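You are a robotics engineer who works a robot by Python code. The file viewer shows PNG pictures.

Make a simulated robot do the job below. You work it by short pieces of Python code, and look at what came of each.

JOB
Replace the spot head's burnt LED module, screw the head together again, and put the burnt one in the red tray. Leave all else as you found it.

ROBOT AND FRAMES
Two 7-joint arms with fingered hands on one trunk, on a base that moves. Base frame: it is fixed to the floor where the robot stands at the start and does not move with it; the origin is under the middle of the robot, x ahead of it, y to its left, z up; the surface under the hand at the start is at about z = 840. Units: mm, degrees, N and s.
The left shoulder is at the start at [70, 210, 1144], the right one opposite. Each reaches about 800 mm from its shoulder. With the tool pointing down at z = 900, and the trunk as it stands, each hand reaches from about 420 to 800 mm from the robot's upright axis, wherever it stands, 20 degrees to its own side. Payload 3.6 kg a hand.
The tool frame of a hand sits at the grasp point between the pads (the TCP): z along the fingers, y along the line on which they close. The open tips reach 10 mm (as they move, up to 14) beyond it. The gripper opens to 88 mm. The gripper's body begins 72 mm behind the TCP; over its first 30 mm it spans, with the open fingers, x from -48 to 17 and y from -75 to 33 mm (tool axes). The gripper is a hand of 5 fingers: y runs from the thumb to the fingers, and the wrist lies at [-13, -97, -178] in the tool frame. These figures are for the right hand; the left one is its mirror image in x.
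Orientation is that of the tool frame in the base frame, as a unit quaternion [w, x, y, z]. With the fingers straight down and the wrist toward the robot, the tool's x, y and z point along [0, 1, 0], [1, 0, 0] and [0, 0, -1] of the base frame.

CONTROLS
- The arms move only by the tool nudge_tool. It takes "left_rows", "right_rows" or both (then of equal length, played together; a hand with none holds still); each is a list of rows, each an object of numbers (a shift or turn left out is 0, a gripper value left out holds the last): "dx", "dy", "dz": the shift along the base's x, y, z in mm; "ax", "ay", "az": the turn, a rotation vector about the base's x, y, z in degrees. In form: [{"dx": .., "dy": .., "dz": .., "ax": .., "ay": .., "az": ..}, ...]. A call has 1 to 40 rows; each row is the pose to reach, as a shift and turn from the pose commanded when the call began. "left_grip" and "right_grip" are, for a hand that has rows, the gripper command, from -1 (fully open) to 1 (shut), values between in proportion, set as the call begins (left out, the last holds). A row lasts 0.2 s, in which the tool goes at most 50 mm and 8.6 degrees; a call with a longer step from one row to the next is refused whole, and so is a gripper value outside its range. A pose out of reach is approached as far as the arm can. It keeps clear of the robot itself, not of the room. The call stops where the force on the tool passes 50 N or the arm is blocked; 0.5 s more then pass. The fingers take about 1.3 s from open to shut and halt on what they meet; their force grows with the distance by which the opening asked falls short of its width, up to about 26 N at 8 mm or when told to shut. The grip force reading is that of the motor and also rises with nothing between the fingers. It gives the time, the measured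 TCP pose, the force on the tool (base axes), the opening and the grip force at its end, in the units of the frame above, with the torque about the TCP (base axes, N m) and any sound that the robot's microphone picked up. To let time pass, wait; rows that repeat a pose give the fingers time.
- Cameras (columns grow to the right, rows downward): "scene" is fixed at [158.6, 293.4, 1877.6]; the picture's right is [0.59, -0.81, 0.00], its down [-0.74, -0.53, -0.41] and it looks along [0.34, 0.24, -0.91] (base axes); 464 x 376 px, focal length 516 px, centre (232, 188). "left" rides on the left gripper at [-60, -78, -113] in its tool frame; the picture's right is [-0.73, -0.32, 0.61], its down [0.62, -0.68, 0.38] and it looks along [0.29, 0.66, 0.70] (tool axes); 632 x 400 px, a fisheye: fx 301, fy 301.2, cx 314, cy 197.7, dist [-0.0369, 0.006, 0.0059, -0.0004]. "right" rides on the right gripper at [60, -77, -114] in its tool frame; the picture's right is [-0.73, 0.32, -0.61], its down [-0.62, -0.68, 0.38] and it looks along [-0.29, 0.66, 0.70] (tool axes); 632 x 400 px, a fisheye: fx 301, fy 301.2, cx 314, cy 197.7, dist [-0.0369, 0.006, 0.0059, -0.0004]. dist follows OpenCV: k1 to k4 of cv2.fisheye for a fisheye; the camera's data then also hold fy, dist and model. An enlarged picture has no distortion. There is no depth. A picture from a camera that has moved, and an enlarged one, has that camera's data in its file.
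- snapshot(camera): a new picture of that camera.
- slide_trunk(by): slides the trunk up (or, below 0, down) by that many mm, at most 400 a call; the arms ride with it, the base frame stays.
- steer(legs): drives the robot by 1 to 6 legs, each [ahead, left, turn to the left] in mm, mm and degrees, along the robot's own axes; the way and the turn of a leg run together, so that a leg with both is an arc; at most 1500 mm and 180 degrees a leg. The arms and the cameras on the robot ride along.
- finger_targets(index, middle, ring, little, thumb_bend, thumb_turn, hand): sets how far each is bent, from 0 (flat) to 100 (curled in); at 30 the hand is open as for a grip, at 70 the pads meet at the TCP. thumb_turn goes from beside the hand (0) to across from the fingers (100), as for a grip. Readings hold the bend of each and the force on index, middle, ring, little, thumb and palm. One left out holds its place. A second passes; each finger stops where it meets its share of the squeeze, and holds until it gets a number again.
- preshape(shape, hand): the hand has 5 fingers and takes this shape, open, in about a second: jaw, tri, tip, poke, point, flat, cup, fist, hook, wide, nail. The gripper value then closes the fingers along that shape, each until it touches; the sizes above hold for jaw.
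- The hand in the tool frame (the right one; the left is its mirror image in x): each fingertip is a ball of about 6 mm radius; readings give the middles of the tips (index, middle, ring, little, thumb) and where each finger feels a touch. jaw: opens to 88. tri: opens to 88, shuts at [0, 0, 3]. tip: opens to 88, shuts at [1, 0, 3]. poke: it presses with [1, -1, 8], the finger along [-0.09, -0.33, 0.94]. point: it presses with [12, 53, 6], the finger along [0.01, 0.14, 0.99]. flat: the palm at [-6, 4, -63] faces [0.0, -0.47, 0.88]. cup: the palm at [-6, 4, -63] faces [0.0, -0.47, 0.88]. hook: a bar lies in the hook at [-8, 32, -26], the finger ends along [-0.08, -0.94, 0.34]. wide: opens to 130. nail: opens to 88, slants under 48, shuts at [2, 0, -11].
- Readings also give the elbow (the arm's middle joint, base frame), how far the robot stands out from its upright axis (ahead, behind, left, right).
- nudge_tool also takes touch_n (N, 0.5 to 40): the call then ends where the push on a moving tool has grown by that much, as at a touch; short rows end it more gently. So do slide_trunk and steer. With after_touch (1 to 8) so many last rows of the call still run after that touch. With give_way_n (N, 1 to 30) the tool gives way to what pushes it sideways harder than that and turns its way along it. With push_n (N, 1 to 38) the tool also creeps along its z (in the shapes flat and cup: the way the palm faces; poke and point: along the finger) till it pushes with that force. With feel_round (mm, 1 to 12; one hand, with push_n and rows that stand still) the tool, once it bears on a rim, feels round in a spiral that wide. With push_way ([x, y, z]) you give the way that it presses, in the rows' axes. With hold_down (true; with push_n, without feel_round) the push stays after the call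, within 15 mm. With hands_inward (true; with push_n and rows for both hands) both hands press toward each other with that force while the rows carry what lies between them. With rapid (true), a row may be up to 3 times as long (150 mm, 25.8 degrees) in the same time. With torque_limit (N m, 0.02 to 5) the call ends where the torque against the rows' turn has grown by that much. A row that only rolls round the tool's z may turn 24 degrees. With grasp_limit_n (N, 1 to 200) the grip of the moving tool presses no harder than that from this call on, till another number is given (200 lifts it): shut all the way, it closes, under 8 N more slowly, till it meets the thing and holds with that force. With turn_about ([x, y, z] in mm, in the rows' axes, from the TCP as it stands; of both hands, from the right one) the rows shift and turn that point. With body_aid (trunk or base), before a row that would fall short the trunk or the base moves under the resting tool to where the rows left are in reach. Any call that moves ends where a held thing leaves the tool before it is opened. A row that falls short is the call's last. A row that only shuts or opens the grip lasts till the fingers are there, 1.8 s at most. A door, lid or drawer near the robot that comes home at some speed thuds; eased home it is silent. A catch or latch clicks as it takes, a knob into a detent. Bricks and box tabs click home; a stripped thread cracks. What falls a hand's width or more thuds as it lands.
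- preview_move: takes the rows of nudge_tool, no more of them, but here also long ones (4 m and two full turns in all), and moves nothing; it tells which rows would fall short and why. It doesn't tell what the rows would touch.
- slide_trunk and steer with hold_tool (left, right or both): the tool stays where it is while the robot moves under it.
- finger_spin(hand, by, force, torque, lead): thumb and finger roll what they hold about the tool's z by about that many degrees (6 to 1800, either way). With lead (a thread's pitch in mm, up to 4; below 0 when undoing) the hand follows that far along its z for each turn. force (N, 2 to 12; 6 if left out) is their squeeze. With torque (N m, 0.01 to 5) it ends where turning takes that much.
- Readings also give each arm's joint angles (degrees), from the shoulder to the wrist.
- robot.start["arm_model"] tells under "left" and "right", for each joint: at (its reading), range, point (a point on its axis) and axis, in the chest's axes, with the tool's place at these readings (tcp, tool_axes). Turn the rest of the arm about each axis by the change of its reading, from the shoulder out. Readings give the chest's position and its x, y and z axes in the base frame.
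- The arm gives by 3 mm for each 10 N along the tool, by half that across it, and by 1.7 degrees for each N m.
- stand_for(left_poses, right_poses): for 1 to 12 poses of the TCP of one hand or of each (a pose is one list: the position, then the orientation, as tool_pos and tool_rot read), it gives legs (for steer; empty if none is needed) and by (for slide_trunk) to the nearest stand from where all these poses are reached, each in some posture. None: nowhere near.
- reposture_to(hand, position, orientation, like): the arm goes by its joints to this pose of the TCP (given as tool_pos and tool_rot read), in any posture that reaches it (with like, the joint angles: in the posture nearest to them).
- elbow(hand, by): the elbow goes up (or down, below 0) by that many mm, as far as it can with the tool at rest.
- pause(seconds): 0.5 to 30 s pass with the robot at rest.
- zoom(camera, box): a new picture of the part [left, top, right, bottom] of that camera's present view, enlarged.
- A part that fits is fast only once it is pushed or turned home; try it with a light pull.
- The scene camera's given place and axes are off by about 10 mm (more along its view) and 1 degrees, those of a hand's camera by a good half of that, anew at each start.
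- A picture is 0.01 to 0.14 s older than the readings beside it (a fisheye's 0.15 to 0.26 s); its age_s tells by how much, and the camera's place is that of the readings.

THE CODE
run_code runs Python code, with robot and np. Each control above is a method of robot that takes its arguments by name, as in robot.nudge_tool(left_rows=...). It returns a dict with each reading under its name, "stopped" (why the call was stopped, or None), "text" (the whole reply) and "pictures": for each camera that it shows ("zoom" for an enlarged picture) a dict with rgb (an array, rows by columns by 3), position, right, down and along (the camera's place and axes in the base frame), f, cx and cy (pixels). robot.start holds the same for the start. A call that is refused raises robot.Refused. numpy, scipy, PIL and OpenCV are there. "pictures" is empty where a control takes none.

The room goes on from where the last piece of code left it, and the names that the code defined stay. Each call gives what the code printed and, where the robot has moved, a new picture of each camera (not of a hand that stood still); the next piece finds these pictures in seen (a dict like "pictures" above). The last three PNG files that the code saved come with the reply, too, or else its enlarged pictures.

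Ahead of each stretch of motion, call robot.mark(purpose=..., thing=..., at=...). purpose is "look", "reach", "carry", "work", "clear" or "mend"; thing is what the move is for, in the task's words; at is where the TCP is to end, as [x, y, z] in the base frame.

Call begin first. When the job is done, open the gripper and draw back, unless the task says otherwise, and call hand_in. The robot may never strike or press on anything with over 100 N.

Request:
begin()

```text
The code runs in /workdir/runs/start0.
time: 0.0
left_tool_pos: [325.9, 466.4, 1060.4]
left_tool_rot: [0.0, 0.707, 0.707, -0.002]
left_ft_force: [-0.3, 0.1, -0.2]
left_moment: [0.0, -0.02, -0.01]
left_width: 87.6
left_gripper_force: 0.0
left_shape: jaw
left_bend: [30.0, 30.0, 30.0, 30.0, 30.0, 97.0]
left_finger forces: [0.0, 0.1, 0.1, 0.0, 0.0, 0.1]
left_fingertips: [[-5.1, 49.2, 1.2], [8.6, 49.7, 3.0], [23.7, 50.9, 0.0], [36.0, 47.6, -16.0], [0.8, -50.1, 1.3]]
left_joint angles: [-66.4, 63.9, 95.2, 125.9, 90.7, -80.9, 10.0]
left_elbow: [-29.7, 494.9, 1103.4]
right_tool_pos: [583.5, 7.6, 1041.1]
right_tool_rot: [0.001, 0.707, 0.707, 0.0]
right_ft_force: [-0.1, -0.5, -0.1]
right_moment: [0.03, 0.0, 0.04]
right_width: 87.6
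right_gripper_force: 0.0
right_shape: jaw
right_bend: [30.0, 30.0, 30.0, 30.0, 30.0, 97.0]
right_finger forces: [0.0, 0.0, 0.1, 0.0, 0.0, 0.1]
right_fingertips: [[4.7, 48.8, 1.3], [-9.1, 50.5, 2.8], [-22.8, 50.6, -0.4], [-36.3, 48.5, -16.3], [-0.1, -49.6, 0.5]]
right_joint angles: [101.5, 17.2, -91.4, 88.8, -114.5, 80.8, -106.1]
right_elbow: [365.8, -272.7, 1202.5]
trunk travel left (down, up): [-680.0, 260.0]
robot x, y, heading: [3.7, 1.1, -0.0]
stands out: [647.0, 267.0, 558.0, 332.0]
chest position: [1.2, 2.4, 1144.0]
chest axes: [[1.0, 0.0, -0.002], [0.0, 1.0, -0.0016], [0.002, 0.0016, 1.0]]
at 0 s; pictures: scene, right, left
```

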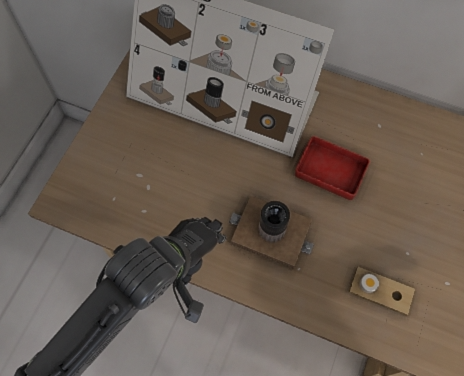

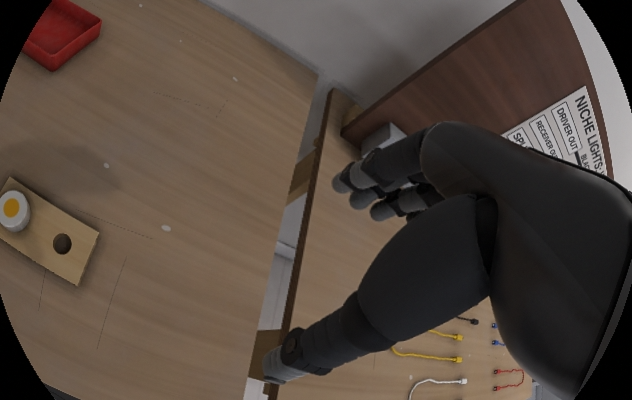

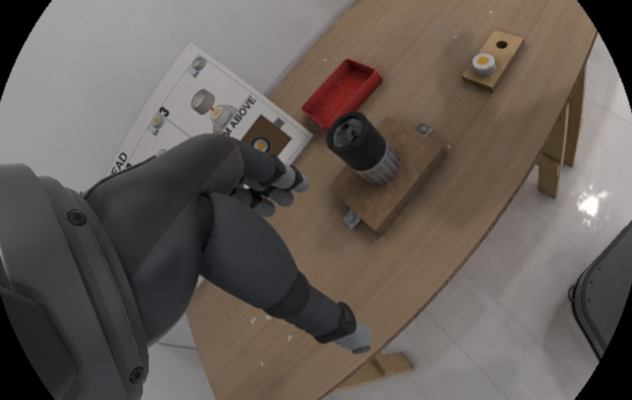

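```python
from PIL import Image
import os
print(os.getcwd())
def save(p, name):
    Image.fromarray(np.asarray(p['rgb']).astype(np.uint8)).save(name)
r=robot.zoom(camera='scene', box=[120,0,340,165]); save(r['pictures']['zoom'],'z1.png'); print(r['text'])
print({k:v for k,v in r['pictures']['zoom'].items() if k!='rgb'}, r['pictures']['zoom']['rgb'].shape)
r=robot.zoom(camera='scene', box=[220,180,325,275]); save(r['pictures']['zoom'],'z2.png')
r=robot.zoom(camera='left', box=[300,90,460,240]); save(r['pictures']['zoom'],'z3.png')
print(robot.start.keys())
for c,p in robot.start['pictures'].items(): print(c,{k:v for k,v in p.items() if k!='rgb'})
print(robot.start['arm_model'])
```

```text
/workdir/runs/start0
2.11 times; it has an f, cx and cy of its own
{'position': array([ 158.6,  293.4, 1877.6]), 'right': array([ 0.5868, -0.8097,  0.    ]), 'down': array([-0.7371, -0.5342, -0.4139]), 'along': array([ 0.3351,  0.2428, -0.9103]), 'f': 1089.4, 'cx': 236.2, 'cy': 396.5, 'age_s': 0.109} (376, 464, 3)
dict_keys(['stopped', 'text', 'time', 'left_tool_pos', 'left_tool_rot', 'left_ft_force', 'left_moment', 'left_width', 'left_gripper_force', 'left_shape', 'left_bend', 'left_finger forces', 'left_fingertips', 'left_joint angles', 'left_elbow', 'right_tool_pos', 'right_tool_rot', 'right_ft_force', 'right_moment', 'right_width', 'right_gripper_force', 'right_shape', 'right_bend', 'right_finger forces', 'right_fingertips', 'right_joint angles', 'right_elbow', 'trunk travel left (down, up)', 'robot x, y, heading', 'stands out', 'chest position', 'chest axes', 'pictures', 'arm_model'])
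scene {'position': array([ 158.6,  293.4, 1877.6]), 'right': array([ 0.5868, -0.8097,  0.    ]), 'down': array([-0.7371, -0.5342, -0.4139]), 'along': array([ 0.3351,  0.2428, -0.9103]), 'f': 516.5, 'cx': 232.0, 'cy': 188.0, 'age_s': 0.109}
right {'position': array([ 507.6,   68. , 1154.3]), 'right': array([ 0.3233, -0.7251,  0.608 ]), 'down': array([-0.681 , -0.6244, -0.3825]), 'along': array([ 0.6571, -0.2904, -0.6956]), 'f': 301.0, 'cx': 314.0, 'cy': 197.7, 'fy': 301.2, 'dist': array([-0.0369,  0.006 ,  0.0059, -0.0004]), 'model': 'fisheye', 'age_s': 0.243}
left {'position': array([ 249.4,  408.1, 1174.8]), 'right': array([-0.3225, -0.7267, -0.6065]), 'down': array([-0.6814,  0.623 , -0.3843]), 'along': array([ 0.6571,  0.2893, -0.6961]), 'f': 301.0, 'cx': 314.0, 'cy': 197.7, 'fy': 301.2, 'dist': array([-0.0369,  0.006 ,  0.0059, -0.0004]), 'model': 'fisheye', 'age_s': 0.215}
{'left': {'at': [-66.4, 63.87, 95.16, 125.91, 90.71, -80.92, 9.96], 'range': [[-66.0, 170.0], [-23.0, 147.0], [-147.0, 147.0], [2.0, 144.0], [-164.0, 164.0], [-81.0, 81.0], [-172.0, 172.0]], 'point': [[67.7, 140.6, 0.5], [67.7, 208.5, 0.6], [30.6, 291.2, -15.6], [-33.2, 496.8, -40.4], [51.7, 509.4, 6.0], [224.1, 475.3, 97.4], [257.3, 475.4, 53.6]], 'axis': [[0.0, -1.0, -0.0016], [0.4022, 0.0014, -0.9156], [0.4033, -0.8981, 0.1757], [0.4745, 0.041, -0.8793], [-0.8702, 0.172, -0.4616], [-0.1382, -0.9847, -0.1064], [-0.6043, -0.0012, 0.7968]], 'slides': [False, False, False, False, False, False, False], 'tcp': [321.5, 463.0, -80.1], 'tool_axes': [[0.0004, 1.0, 0.0018], [1.0, -0.0004, 0.0031], [0.0031, 0.0018, -1.0]]}, 'right': {'at': [101.46, 17.24, -91.44, 88.84, -114.51, 80.82, -106.09], 'range': [[-66.0, 170.0], [-23.0, 147.0], [-147.0, 147.0], [2.0, 144.0], [-164.0, 164.0], [-81.0, 81.0], [-172.0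, 172.0]], 'point': [[67.7, -144.1, 0.1], [67.7, -212.1, 0.0], [153.8, -239.4, 17.5], [363.3, -275.3, 59.7], [419.7, -196.1, 68.9], [481.9, -8.3, 76.9], [515.1, -8.2, 33.1]], 'axis': [[0.0, -1.0, -0.0016], [0.2007, 0.0015, -0.9797], [0.9357, -0.2967, 0.1912], [-0.1933, 0.0225, 0.9809], [0.3142, 0.9485, 0.0402], [-0.7655, 0.2782, -0.5802], [0.6044, 0.0018, -0.7966]], 'slides': [False, False, False, False, False, False, False], 'tcp': [579.4, 4.7, -100.6], 'tool_axes': [[-0.0003, 1.0, 0.0021], [1.0, 0.0003, 0.0033], [0.0033, 0.0021, -1.0]]}}
at 0 s; pictures: z1.png, z2.png, z3.png
```

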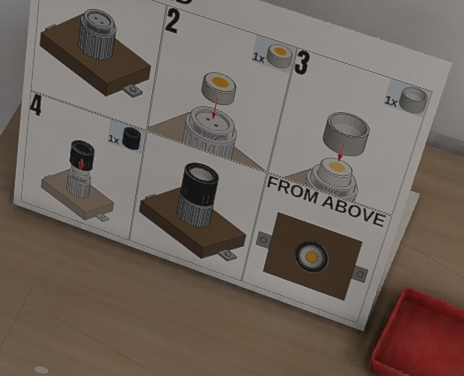

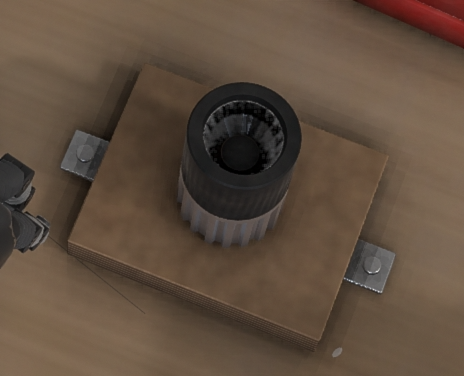

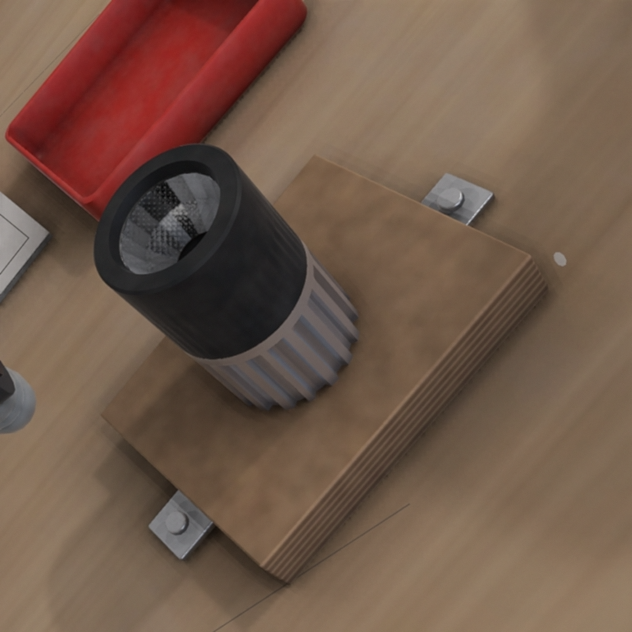

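```python
def Z(cam, box, name=None):
    r=robot.zoom(camera=cam, box=box); p=r['pictures']['zoom']
    if name: save(p,name)
    return p
def tile(ps,name,scale=1):
    ims=[np.asarray(p['rgb']).astype(np.uint8) for p in ps]
    h=max(i.shape[0] for i in ims)
    ims=[np.pad(i,((0,h-i.shape[0]),(0,0),(0,0))) for i in ims]
    im=Image.fromarray(np.hstack(ims))
    if scale!=1: im=im.resize((int(im.width*scale),int(im.height*scale)),Image.LANCZOS)
    im.save(name)
a=Z('scene',[130,0,205,60]); b=Z('scene',[185,5,260,80]); c=Z('scene',[245,20,330,95])
tile([a,b,c],'z1.png',1.3)
a=Z('scene',[125,45,200,115]); b=Z('scene',[180,65,255,130]); c=Z('scene',[235,80,310,155])
tile([a,b,c],'z2.png',1.3)
a=Z('scene',[342,255,422,320]); b=Z('left',[455,25,535,95]); c=Z('right',[0,170,110,290])
tile([a,b,c],'z3.png',1)
```

```text
at 0 s; pictures: z1.png, z2.png, z3.png
```

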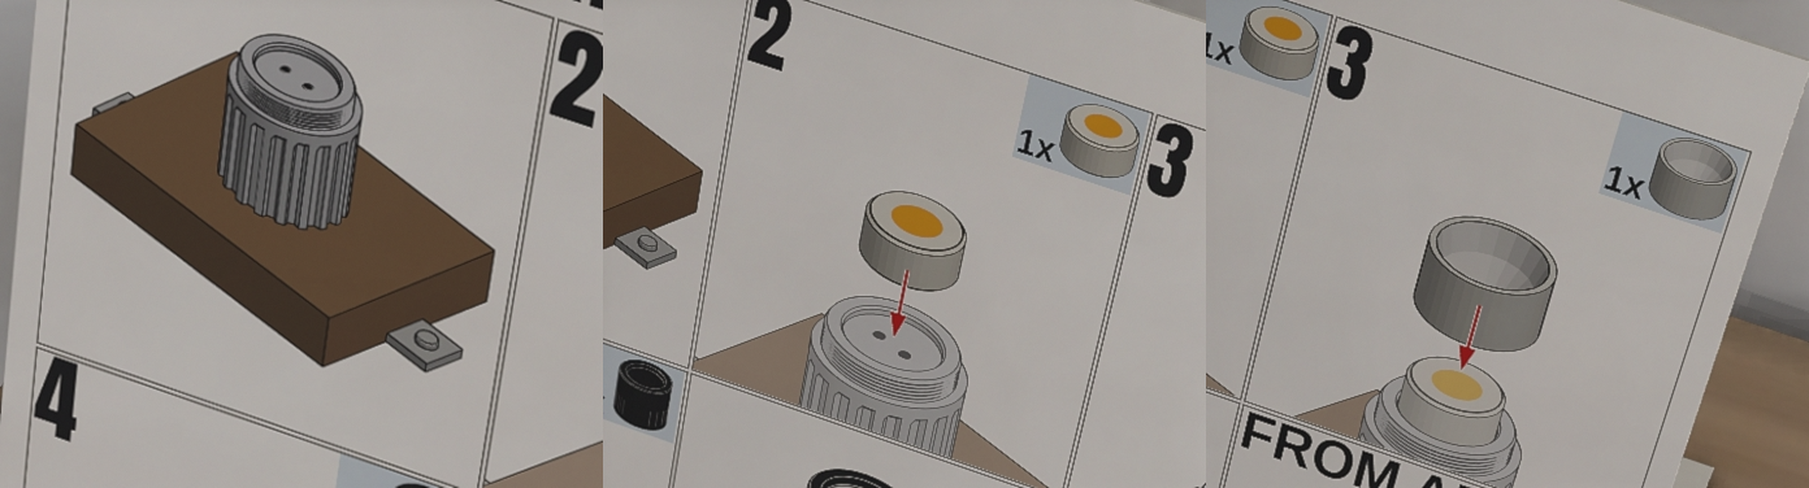

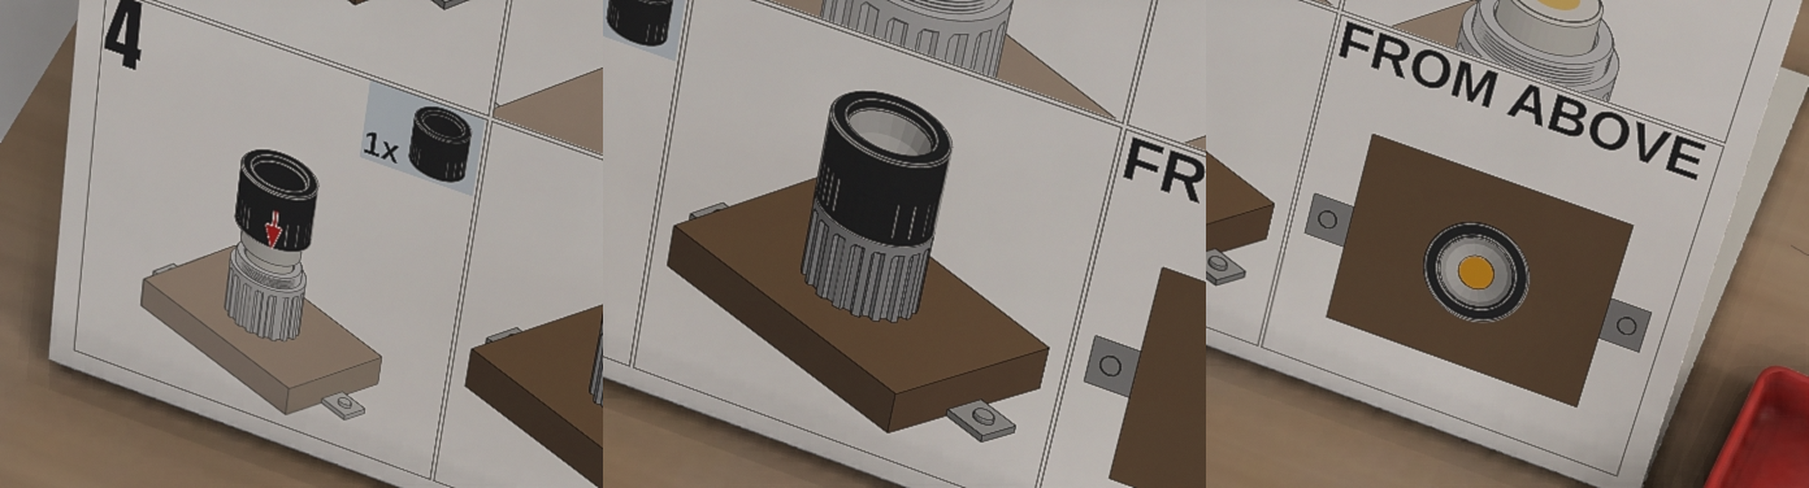

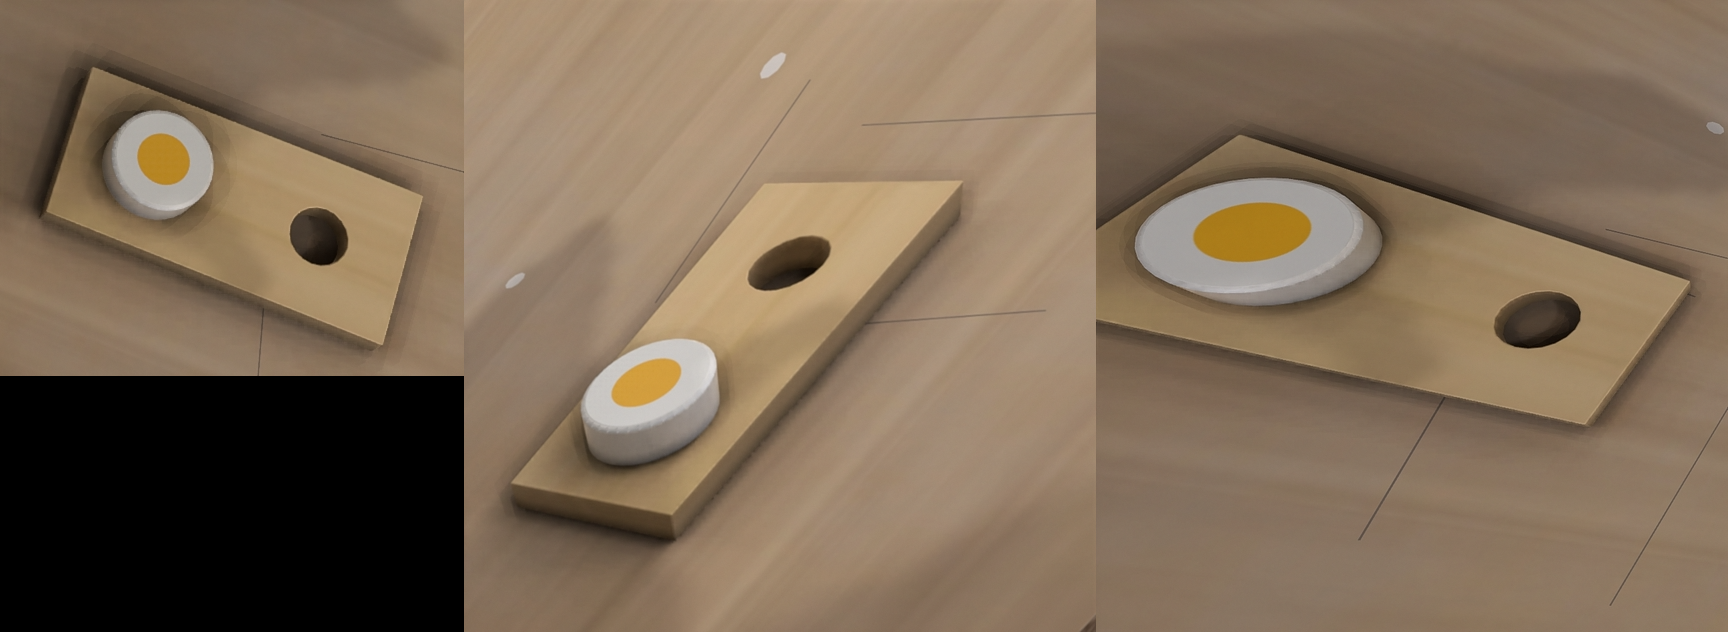

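```python
import cv2
from scipy.spatial.transform import Rotation as Rot
from scipy.optimize import least_squares
def ray(p,u,v):
    if p.get('model')=='fisheye':
        K=np.array([[p['f'],0,p['cx']],[0,p['fy'],p['cy']],[0,0,1]])
        x,y=cv2.fisheye.undistortPoints(np.array([[[u,v]]],float),K,np.array(p['dist'],float))[0,0]
    else:
        x=(u-p['cx'])/p['f']; y=(v-p['cy'])/p.get('fy',p['f'])
    d=x*np.array(p['right'])+y*np.array(p['down'])+np.array(p['along'])
    return np.array(p['position'],float), d/np.linalg.norm(d)
def onz(p,u,v,z):
    o,d=ray(p,u,v); return o+d*(z-o[2])/d[2]
def proj(p,X):
    X=np.atleast_2d(X)-np.array(p['position'])
    c=np.c_[X@np.array(p['right']),X@np.array(p['down']),X@np.array(p['along'])]
    if p.get('model')=='fisheye':
        r=np.hypot(c[:,0],c[:,1]); th=np.arctan2(r,c[:,2]); k=p['dist']
        td=th*(1+k[0]*th**2+k[1]*th**4+k[2]*th**6+k[3]*th**8)
        return np.c_[p['cx']+p['f']*td*c[:,0]/r, p['cy']+p['fy']*td*c[:,1]/r]
    return np.c_[p['cx']+p['f']*c[:,0]/c[:,2], p['cy']+p.get('fy',p['f'])*c[:,1]/c[:,2]]
def tri(rays):
    A=np.zeros((3,3));b=np.zeros(3)
    for o,d in rays:
        M=np.eye(3)-np.outer(d,d);A+=M;b+=M@o
    X=np.linalg.solve(A,b)
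    return X,[float(np.linalg.norm((np.eye(3)-np.outer(d,d))@(X-o))) for o,d in rays]
np.set_printoptions(precision=2,suppress=True,linewidth=160)
S0=Z('scene',[220,180,325,275]); L0=Z('left',[300,90,460,240])
S1=Z('scene',[342,255,422,320]); L1=Z('left',[455,25,535,95]); R1=Z('right',[0,170,110,290])
for n,p in [('S0',S0),('L0',L0),('S1',S1),('L1',L1),('R1',R1)]: print(n,{k:v for k,v in p.items() if k!='rgb'})
print('bezel top',tri([ray(S0,244,135),ray(L0,167,218)]))
print('bolt L',tri([ray(S0,85,152),ray(L0,176,522)]))
print('bolt R',tri([ray(S0,373,265),ray(L0,451,196)]))
for a,b in [((147,64),(101,415)),((388,155),(316,155)),((319,340),(531,257)),((68,241),(262,567))]:
    print('corner',tri([ray(S0,*a),ray(L0,*b)]))
print('new mod',tri([ray(S1,163.5,159),ray(L1,646-464,382.5),ray(R1,1252-1096,232)]))
print('hole',tri([ray(S1,319,236),ray(L1,789-464,263),ray(R1,1537-1096,319.5)]))
print('new mod LR',tri([ray(L1,646-464,382.5),ray(R1,1252-1096,232)]))
a=Z('left',[90,30,320,200]); b=Z('right',[470,60,632,200]); tile([a,b],'z1.png')
a=Z('scene',[150,0,260,30]); b=Z('scene',[290,125,380,205]);tile([a,b],'z2.png')
```

```text
S0 {'position': array([ 158.6,  293.4, 1877.6]), 'right': array([ 0.59, -0.81,  0.  ]), 'down': array([-0.74, -0.53, -0.41]), 'along': array([ 0.34,  0.24, -0.91]), 'f': 2044.4, 'cx': 71.7, 'cy': 31.7, 'age_s': 0.109}
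L0 {'position': array([ 249.4,  408.1, 1174.8]), 'right': array([-0.32, -0.73, -0.61]), 'down': array([-0.68,  0.62, -0.38]), 'along': array([ 0.66,  0.29, -0.7 ]), 'f': 1033.3, 'cx': 50.1, 'cy': 449.9, 'age_s': 0.215}
S1 {'position': array([ 158.6,  293.4, 1877.6]), 'right': array([ 0.59, -0.81,  0.  ]), 'down': array([-0.74, -0.53, -0.41]), 'along': array([ 0.34,  0.24, -0.91]), 'f': 2987.9, 'cx': -635.7, 'cy': -387.6, 'age_s': 0.109}
L1 {'position': array([ 249.4,  408.1, 1174.8]), 'right': array([-0.32, -0.73, -0.61]), 'down': array([-0.68,  0.62, -0.38]), 'along': array([ 0.66,  0.29, -0.7 ]), 'f': 1096.6, 'cx': -589.0, 'cy': 1006.9, 'age_s': 0.215}
R1 {'position': array([ 507.6,   68. , 1154.3]), 'right': array([ 0.32, -0.73,  0.61]), 'down': array([-0.68, -0.62, -0.38]), 'along': array([ 0.66, -0.29, -0.7 ]), 'f': 555.2, 'cx': 1090.4, 'cy': 200.8, 'age_s': 0.243}
bezel top (array([502.29, 434.82, 954.2 ]), [4.860222045312548, 4.860222045312435])
bolt L (array([487.01, 515.98, 841.96]), [5.790899939565577, 5.7908999395654])
bolt R (array([515.56, 356.41, 859.13]), [3.900809300586964, 3.900809300586999])
corner (array([542.  , 515.47, 860.51]), [4.8028650117867535, 4.802865011786594])
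corner (array([568.33, 381.11, 868.86]), [4.5040047925116, 4.50400479251166])
corner (array([459.9 , 356.61, 877.2 ]), [3.4678232523233485, 3.4678232523233983])
corner (array([434.44, 489.73, 863.19]), [5.4831161062858405, 5.483116106286005])
new mod (array([521.74, 216.74, 871.85]), [3.920077913903855, 1.8443885867259302, 3.6802870131742513])
hole (array([536.68, 157.95, 853.96]), [4.629353382379192, 2.146169344383294, 4.666411068943364])
new mod LR (array([521.24, 214.46, 872.3 ]), [1.9870322341168145, 1.9870322341168174])
at 0 s; pictures: z1.png, z2.png
```

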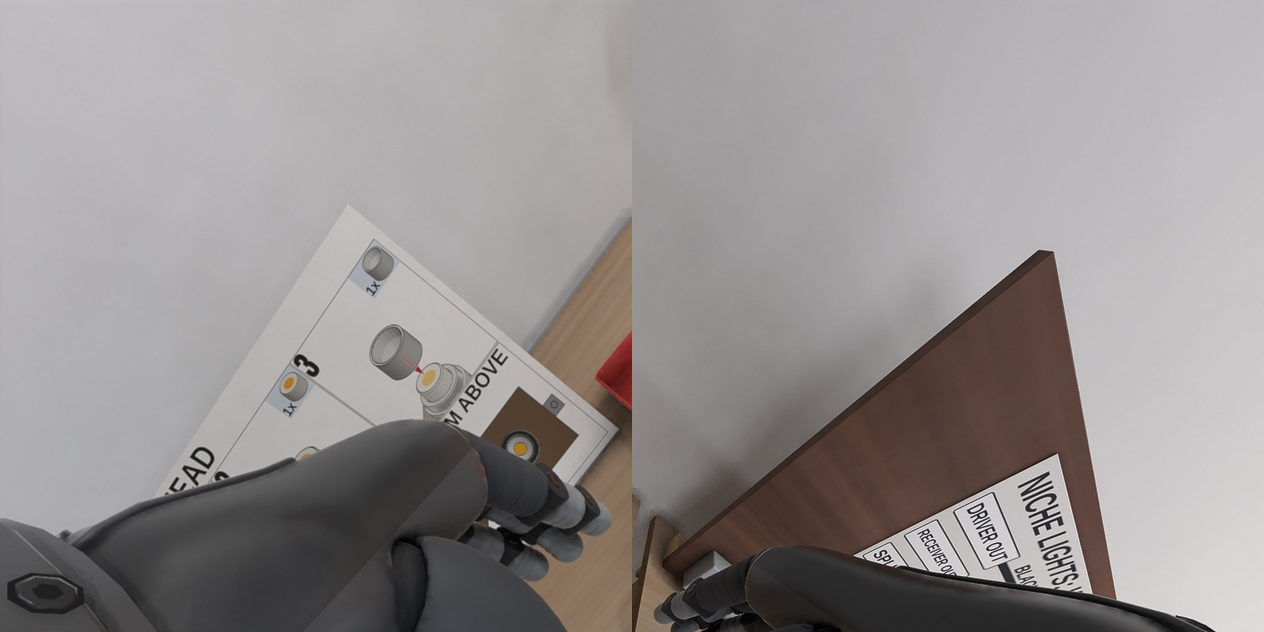

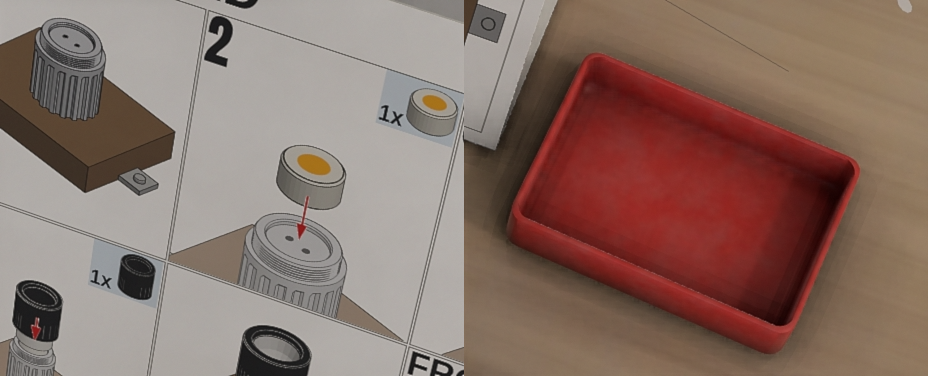

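```python
P0={c:robot.snapshot(camera=c)['pictures'][c] for c in ['scene','left','right']}
def ortho(p,x0,x1,y0,y1,z,res):
    xs=np.arange(x1,x0,-res); ys=np.arange(y1,y0,-res)
    X,Y=np.meshgrid(xs,ys,indexing='ij')
    uv=proj(p,np.c_[X.ravel(),Y.ravel(),np.full(X.size,z)]).reshape(*X.shape,2).astype(np.float32)
    return cv2.remap(np.asarray(p['rgb']).astype(np.uint8),uv[...,0],uv[...,1],cv2.INTER_CUBIC)
ims=[ortho(P0[c],250,950,-150,850,840,1.0) for c in P0]
for i,im in enumerate(ims):
    im=im.copy()
    for x in range(300,950,100):
        cv2.line(im,(0,950-x),(12,950-x),(255,255,0),1); cv2.putText(im,str(x),(14,954-x),0,0.4,(255,255,0))
    for y in range(-100,850,100):
        cv2.line(im,(850-y,0),(850-y,12),(255,255,0),1); cv2.putText(im,str(y),(838-y,24),0,0.4,(255,255,0))
    Image.fromarray(im).save(f'z{i+1}.png')
```

```text
at 0 s; pictures: z1.png, z2.png, z3.png
```

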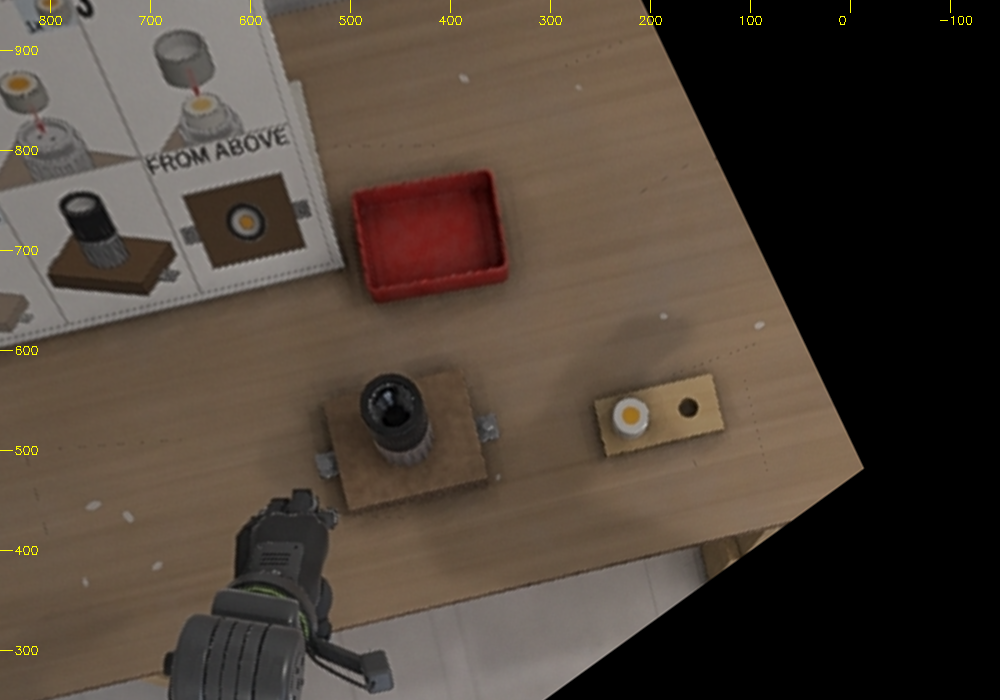

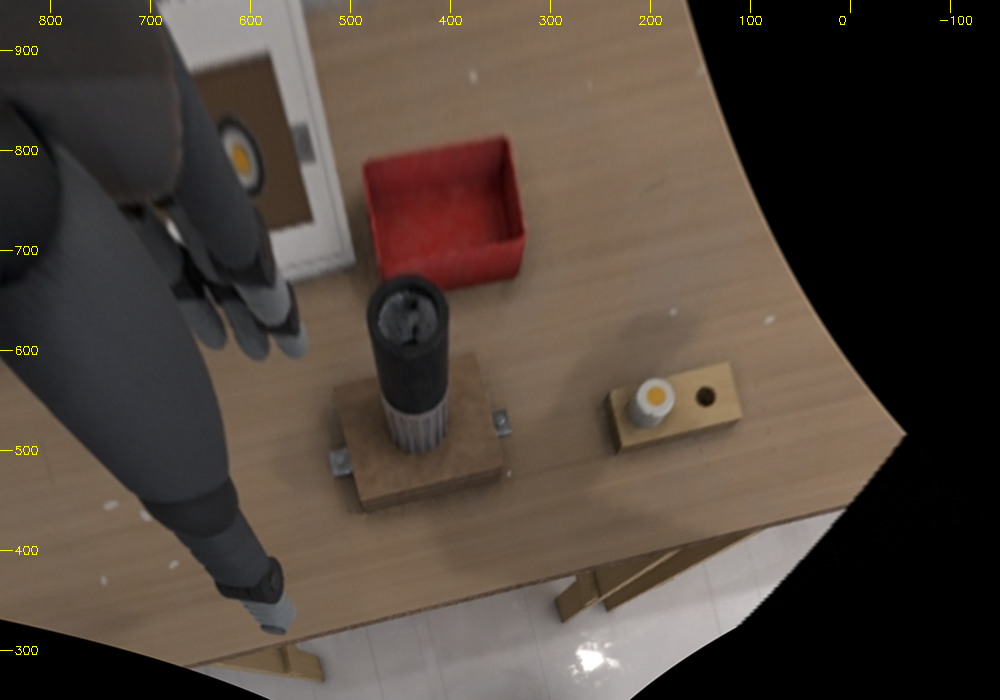

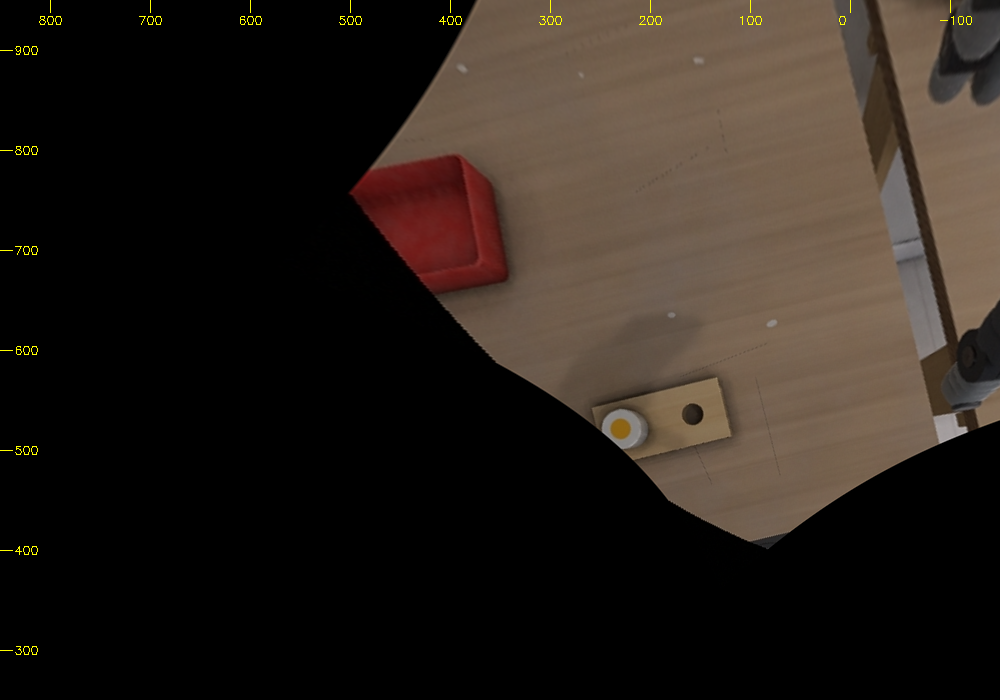

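```python
OBS=[]  # (cam, picdict, id, u, v)
def lite(p): return {k:v for k,v in p.items() if k!='rgb'}
def zoom_at(cam,full,X,half):
    u,v=proj(full,X)[0]
    H,W=np.asarray(full['rgb']).shape[:2]
    if not(0<=u<W and 0<=v<H): return None
    l=int(np.clip(u-half,0,W-2*half)); t=int(np.clip(v-half,0,H-2*half))
    return Z(cam,[l,t,l+2*half,t+2*half])
def speck(cam,full,name,X,add=True,rad=9):
    p=zoom_at(cam,full,X,40)
    if p is None: return None
    res=0.2
    im=ortho(p,X[0]-rad*1.5,X[0]+rad*1.5,X[1]-rad*1.5,X[1]+rad*1.5,X[2],res).astype(float)
    b=cv2.GaussianBlur(im[...,2],(0,0),2); bg=np.median(b)
    n=b.shape[0]; yy,xx=np.mgrid[:n,:b.shape[1]]; m=np.hypot(yy-n/2,xx-n/2)<rad/res
    pk=np.max(b*m); th=(b>(bg+pk)/2).astype(np.uint8)
    nl,lab=cv2.connectedComponents(th); i,j=np.unravel_index(np.argmax(b*m),b.shape)
    mm=lab==lab[i,j]; ci,cj=yy[mm].mean(),xx[mm].mean()
    Xn=np.array([X[0]+rad*1.5-ci*res,X[1]+rad*1.5-cj*res,X[2]])
    u,v=proj(p,Xn)[0]
    if add: OBS.append((cam,lite(p),name,u,v,1.0))
    vis=im.astype(np.uint8).copy(); cv2.circle(vis,(int(cj),int(ci)),2,(255,0,0),-1); cv2.putText(vis,cam[0]+name,(2,12),0,0.5,(255,255,0))
    return cv2.resize(vis,(120,120))
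guess={'scene':dict(A=(872,386),B=(862,272),C=(634,186),D=(625,91),E=(473,352),F=(445,756),G=(433,722),H=(384,693),I=(368,765)),
'left':dict(A=(874,377),B=(865,260),C=(638,176),D=(630,80),E=(476,341),F=(445,739),H=(386,676),I=(369,746),J=(878,150)),
'right':dict(A=(882,388),B=(875,269),J=(889,151),C=(635,179),D=(627,78))}
rows=[]
for c in guess:
    v=[speck(c,P0[c],n,np.array([*g,840.])) for n,g in guess[c].items()]
    v=[i for i in v if i is not None]
    rows.append(np.hstack(v+[np.zeros((120,120,3),np.uint8)]*(9-len(v))))
Image.fromarray(np.vstack(rows)).save('z1.png')
a=Z('left',[250,150,330,230]); b=Z('left',[310,290,390,370]); tile([a,b],'z2.png'); LF1,LF2=a,b
for p in (a,b): print(proj(p,np.array(robot.start['left_tool_pos'])+Rot.from_quat(np.roll(robot.start['left_tool_rot'],-1)).apply(robot.start['left_fingertips'])))
```

```text
[[ 390.11  273.06]
 [ 280.16  388.53]
 [ 120.65  480.83]
 [-130.86  535.79]
 [ 883.96 1656.24]]
[[ -24.79 -646.28]
 [-109.12 -557.71]
 [-231.46 -486.92]
 [-424.37 -444.77]
 [ 354.    414.63]]
at 0 s; pictures: z1.png, z2.png
```

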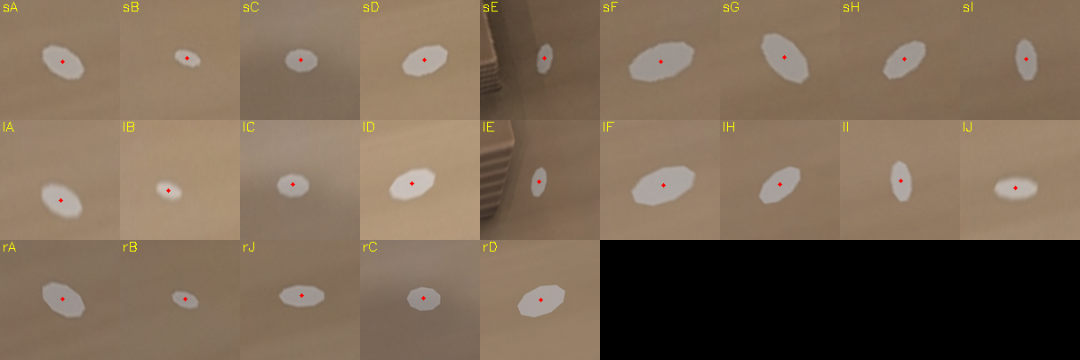

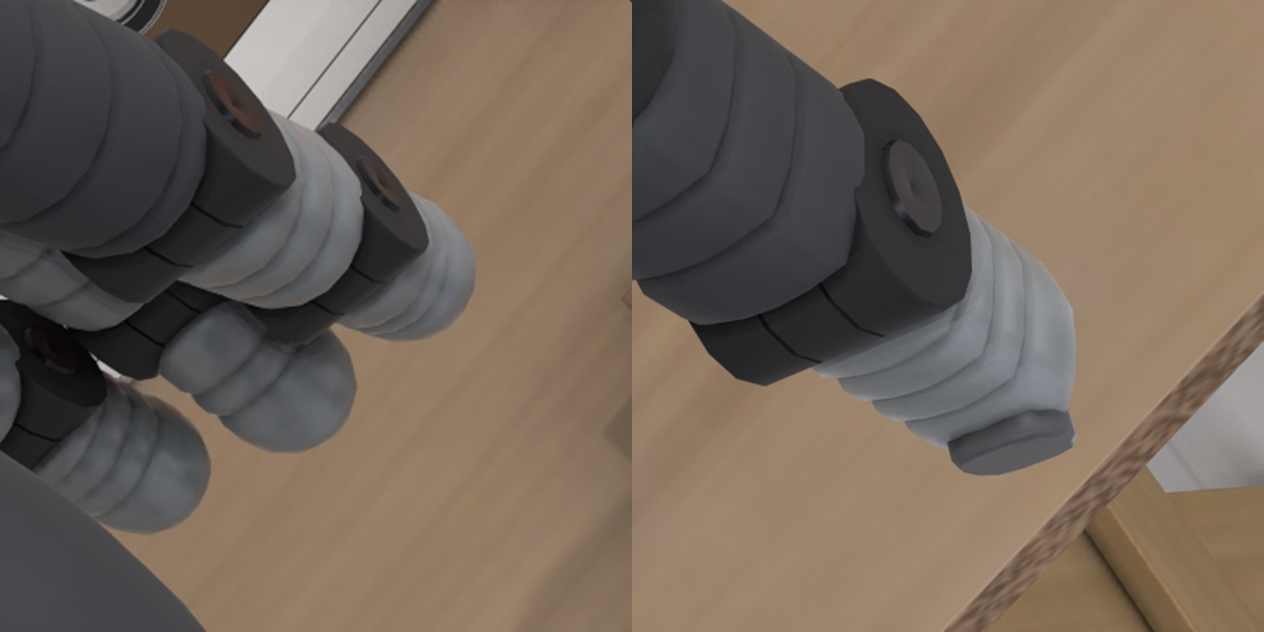

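```python
def add(cam,p,name,u,v,s=2.0): OBS.append((cam,lite(p),name,u,v,s))
add('scene',S0,'boltL',85,152); add('left',L0,'boltL',176,522)
add('scene',S0,'boltR',373,265); add('left',L0,'boltR',451,196)
for i,(a,b) in enumerate([((147,64),(101,415)),((388,155),(316,155)),((319,340),(531,257)),((68,241),(262,567))]):
    add('scene',S0,f'bc{i}',*a,3); add('left',L0,f'bc{i}',*b,4)
add('scene',S1,'new',163.5,159); add('left',L1,'new',646-464,382.5); add('right',R1,'new',1252-1096,232)
add('scene',S1,'hole',319,236); add('left',L1,'hole',789-464,263); add('right',R1,'hole',1537-1096,319.5)
add('scene',S1,'rc0',92,68); add('right',R1,'rc0',1239-1096,135)
add('scene',S1,'rc1',422,197); add('left',L1,'rc1',764-464,184); add('right',R1,'rc1',1690-1096,283)
add('scene',S1,'rc2',383,344); add('left',L1,'rc2',963-464,181); add('right',R1,'rc2',1587-1096,425)
add('scene',S1,'rc3',47,212); add('left',L1,'rc3',672-464,515)
FIX={}
def Rq(q): return Rot.from_quat(np.roll(q,-1))
def qR(R): return np.roll(R.as_quat(),1)
tips=np.array(robot.start['left_tool_pos'])+Rq(robot.start['left_tool_rot']).apply(robot.start['left_fingertips'])
for i,uv in enumerate([(403,268),(287,383),(143,465)]):
    FIX[f'tip{i}']=tips[i]; add('left',LF1,f'tip{i}',*uv,10)
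CAL={c:np.zeros(6) for c in ['scene','left','right']}
def corr(p,c):
    M=np.array([p['right'],p['down'],p['along']],float).T
    q=dict(p); q['position']=np.array(p['position'])+M@c[:3]
    M2=M@Rot.from_rotvec(np.radians(c[3:])).as_matrix()
    q['right'],q['down'],q['along']=M2.T
    return q
def C(cam,p): return corr(p,CAL[cam])
PTS={}; TZ=[840.]
def BA(verbose=True,posesig=True):
    names=sorted({o[2] for o in OBS if o[2] not in FIX})
    names=[n for n in names if len(n)==1 or sum(o[2]==n for o in OBS)>1]
    x0=[*CAL['scene'],*CAL['left'],*CAL['right'],TZ[0]]
    for n in names:
        if n not in PTS:
            rs=[ray(C(o[0],o[1]),o[3],o[4]) for o in OBS if o[2]==n]
            PTS[n]=tri(rs)[0] if len(rs)>1 else rs[0][0]+rs[0][1]*(840-rs[0][0][2])/rs[0][1][2]
        x0+=list(PTS[n])
    obs=[o for o in OBS if o[2] in names or o[2] in FIX]
    def f(x):
        cal=dict(scene=x[:6],left=x[6:12],right=x[12:18]); P=dict(zip(names,x[19:].reshape(-1,3))); P.update(FIX)
        r=[]
        for c,p,n,u,v,s in obs:
            q=corr(p,cal[c]); d=np.linalg.norm(P[n]-q['position'])
            sg=np.hypot(s,p['f']*0.0007)
            r+=list((proj(q,P[n])[0]-[u,v])/sg)
        r+=list(cal['scene']/[6,6,10,.6,.6,.6])+list(cal['left']/[3,3,3,.4,.4,.4])+list(cal['right']/[3,3,3,.4,.4,.4])+[(x[18]-840)/4]
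        r+=[(P[n][2]-x[18])/0.1 for n in names if len(n)==1]
        return np.array(r)
    s=least_squares(f,x0,loss='soft_l1',f_scale=2); x=s.x
    CAL.update(scene=x[:6],left=x[6:12],right=x[12:18]); TZ[0]=x[18]; PTS.update(zip(names,x[19:].reshape(-1,3)))
    sd=np.sqrt(np.diag(np.linalg.inv(s.jac.T@s.jac)))
    if verbose:
        print(CAL,TZ,'rms',np.sqrt(np.mean(s.fun**2)))
        for i,n in enumerate(names): print(n,PTS[n],sd[19+3*i:22+3*i])
        print([(o[0],o[2],np.round(s.fun[2*i:2*i+2],1)) for i,o in enumerate(obs) if np.abs(s.fun[2*i:2*i+2]).max()>2])
BA()
print('bezel top',tri([ray(C('scene',S0),244,135),ray(C('left',L0),167,218)]))
```

```text
{'scene': array([-2.22,  2.37, -0.62, -0.25,  0.54, -0.3 ]), 'left': array([-0.05,  0.9 , -7.44,  0.05, -0.11,  0.21]), 'right': array([-4.49,  0.13, 11.05, -0.27, -0.42,  0.13])} [np.float64(842.1427501315899)] rms 0.4719815934147008
A [869.93 374.39 842.13] [5.8  2.32 3.21]
B [862.15 259.62 842.15] [5.75 2.44 3.21]
C [633.8  174.83 842.15] [3.95 2.3  3.21]
D [625.34  78.63 842.14] [3.97 2.89 3.21]
E [472.12 339.82 842.14] [2.84 1.35 3.21]
F [441.79 741.48 842.14] [3.09 3.32 3.21]
G [431.01 707.23 842.14] [3.14 3.13 3.21]
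H [381.92 678.4  842.14] [2.73 2.76 3.21]
I [365.86 749.2  842.14] [2.84 3.36 3.21]
J [875.26 147.4  842.15] [5.99 2.96 3.21]
bc0 [538.24 509.04 864.96] [4.89 2.52 6.35]
bc1 [571.24 374.95 863.93] [4.79 1.83 5.56]
bc2 [465.39 349.55 863.37] [4.09 1.72 6.13]
bc3 [432.69 484.33 863.44] [4.48 2.46 8.12]
boltL [483.45 509.49 846.29] [3.97 2.12 5.41]
boltR [520.47 349.51 849.01] [3.88 1.55 4.54]
hole [537.28 151.83 854.33] [3.42 2.35 3.24]
new [523.29 210.02 870.63] [3.29 1.99 3.16]
rc0 [543.43 245.   853.88] [3.44 2.02 3.7 ]
rc1 [571.45 129.07 853.34] [3.63 2.53 3.26]
rc2 [517.93 116.06 853.28] [3.35 2.57 3.24]
rc3 [490.11 231.7  852.98] [3.32 2.06 3.78]
[]
bezel top (array([501.68, 429.47, 954.18]), [0.36115633682163156, 0.3611563368216467])
at 0 s; pictures: none, as the robot has not moved
```

```python
def circ(c,r,n=90):
    t=np.linspace(0,2*np.pi,n); return np.c_[c[0]+r*np.cos(t),c[1]+r*np.sin(t),np.full(n,c[2])]
def draw(cam,p,curves,col=(0,255,0),dots=True):
    im=np.asarray(p['rgb']).astype(np.uint8).copy(); q=C(cam,p)
    for cu in curves:
        for u,v in proj(q,cu):
            if abs(u)<1e4 and abs(v)<1e4: cv2.circle(im,(int(round(u*8)),int(round(v*8))),6,col,-1,cv2.LINE_AA,3)
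    return {'rgb':im}
H=np.array([501.7,429.5])
cs=[circ([*H,954],27),circ([*H,911],28),circ([*H,864],26),circ([*H,954],20)]
tile([draw('scene',S0,cs),draw('left',L0,cs)],'z1.png',1.4)
AM=robot.start['arm_model']
def FK(side,q):
    m=AM[side]; R=np.eye(3); t=np.zeros(3); pts=[]
    for i in range(7):
        a=np.array(m['axis'][i]); a=a/np.linalg.norm(a); p=np.array(m['point'][i]); pts.append(R@p+t)
        Ri=Rot.from_rotvec(a*np.radians(q[i]-m['at'][i])).as_matrix()
        t=t+R@(p-Ri@p); R=R@Ri
    return R@np.array(m['tcp'])+t, R@np.array(m['tool_axes']).T, pts
def Rdown(yaw): return Rot.from_euler('z',yaw,degrees=True)*Rot.from_matrix(np.array([[0,1,0],[1,0,0],[0,0,-1.]]).T)
ST=dict(robot.start)
def IK(side,pos,R,q0,st=None,w=0.003):
    st=st or ST; cp=np.array(st['chest position']); ca=np.array(st['chest axes']).T
    lo,hi=np.array(AM[side]['range']).T
    def f(q):
        p,M,_=FK(side,q); return np.r_[cp+ca@p-pos, 200*Rot.from_matrix(ca@M@R.as_matrix().T).as_rotvec(), w*(q-q0)]
    s=least_squares(f,np.clip(q0,lo+.01,hi-.01),bounds=(lo,hi)); return s.x,np.linalg.norm(s.fun[:6])
q0=np.array(ST['left_joint angles'])
for name,pos in [('head',[*H,940]),('rack',[523,210,865]),('tray',[705,405,880])]:
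    for yaw in [-90,-60,-30,0,30,60,90,120]:
        q,e=IK('left',np.array(pos),Rdown(yaw),q0); print(name,yaw,q.round(0),round(e,1))
for yaw in [-30,0,30,60]:
    d=np.array([*H,990])-ST['left_tool_pos']
    print(yaw,robot.preview_move(left_rows=[dict(dx=d[0],dy=d[1],dz=d[2],az=yaw),dict(dx=d[0],dy=d[1],dz=d[2]-50,az=yaw)])['text'])
```

```text
head -90 [ -66.  122.   40.   60.  154.  -80. -107.] 0.0
head -60 [-66. 107.  53.  78. 135. -62. -71.] 0.0
head -30 [-66.  98.  58.  94. 109. -48. -27.] 0.0
head 0 [-66.  95.  60. 105.  74. -49.  27.] 0.0
head 30 [-66. 100.  58. 111.  56. -65.  70.] 0.0
head 60 [-62. 111.  51. 108.  58. -81. 103.] 0.0
head 90 [-52. 131.  29.  98.  81. -81. 130.] 0.0
head 120 [-54. 147.  17.  82. 110. -81. 143.] 0.0
rack -90 [-66. 141.  32.  87. 164. -42. -95.] 11.1
rack -60 [-66. 133.  35.  98. 142. -22. -53.] 0.0
rack -30 [-66. 130.  38. 109.  63. -23.  47.] 0.0
rack 0 [-66. 135.  39. 115.  44. -45.  95.] 0.0
rack 30 [-66. 146.  39. 113.  54. -62. 122.] 0.0
rack 60 [-66. 147.  42. 110.  69. -72. 139.] 27.3
rack 90 [-66. 147.  44. 105.  85. -78. 155.] 51.9
rack 120 [-66. 147.  44.  98. 102. -80. 172.] 68.3
tray -90 [ -66.  141.   26.   58.  164.  -50. -106.] 124.1
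tray -60 [-66. 140.  26.  61. 164. -36. -79.] 97.0
tray -30 [-66. 142.  21.  63. 164. -22. -50.] 65.0
tray 0 [-66. 147.  14.  64. 155. -12. -10.] 39.5
tray 30 [-66. 147.  20.  68.  90. -24.  74.] 41.4
tray 60 [-66. 147.  25.  69.  85. -42. 102.] 61.8
tray 90 [-66. 147.  28.  68.  91. -56. 122.] 90.6
tray 120 [-66. 147.  29.  66. 103. -65. 140.] 119.4
-30 every row is in reach
left fingertips at the last pose, as now bent (base frame): [[540.0, 399.0, 940.0], [548.0, 411.0, 939.0], [555.0, 423.0, 942.0], [560.0, 435.0, 958.0], [457.0, 453.0, 941.0]]
0 every row is in reach
left fingertips at the last pose, as now bent (base frame): [[549.0, 423.0, 940.0], [550.0, 437.0, 939.0], [550.0, 451.0, 942.0], [548.0, 464.0, 958.0], [450.0, 428.0, 941.0]]
30 every row is in reach
left fingertips at the last pose, as now bent (base frame): [[545.0, 448.0, 940.0], [539.0, 461.0, 939.0], [532.0, 473.0, 942.0], [524.0, 483.0, 958.0], [457.0, 403.0, 941.0]]
60 left hand would fall short: row 1, 2 (row 1: joint 1, 6 at its end (1 is at the shoulder); short by 110.0 mm and 35.0 degrees; another posture of the arm reaches the last pose; with body_aid the robot looks for a place from which the rows are in reach)
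left fingertips at the last pose, as now bent (base frame): [[529.0, 468.0, 940.0], [518.0, 476.0, 939.0], [506.0, 483.0, 942.0], [493.0, 488.0, 958.0], [475.0, 385.0, 941.0]]
at 0 s; pictures: scene, z1.png
```

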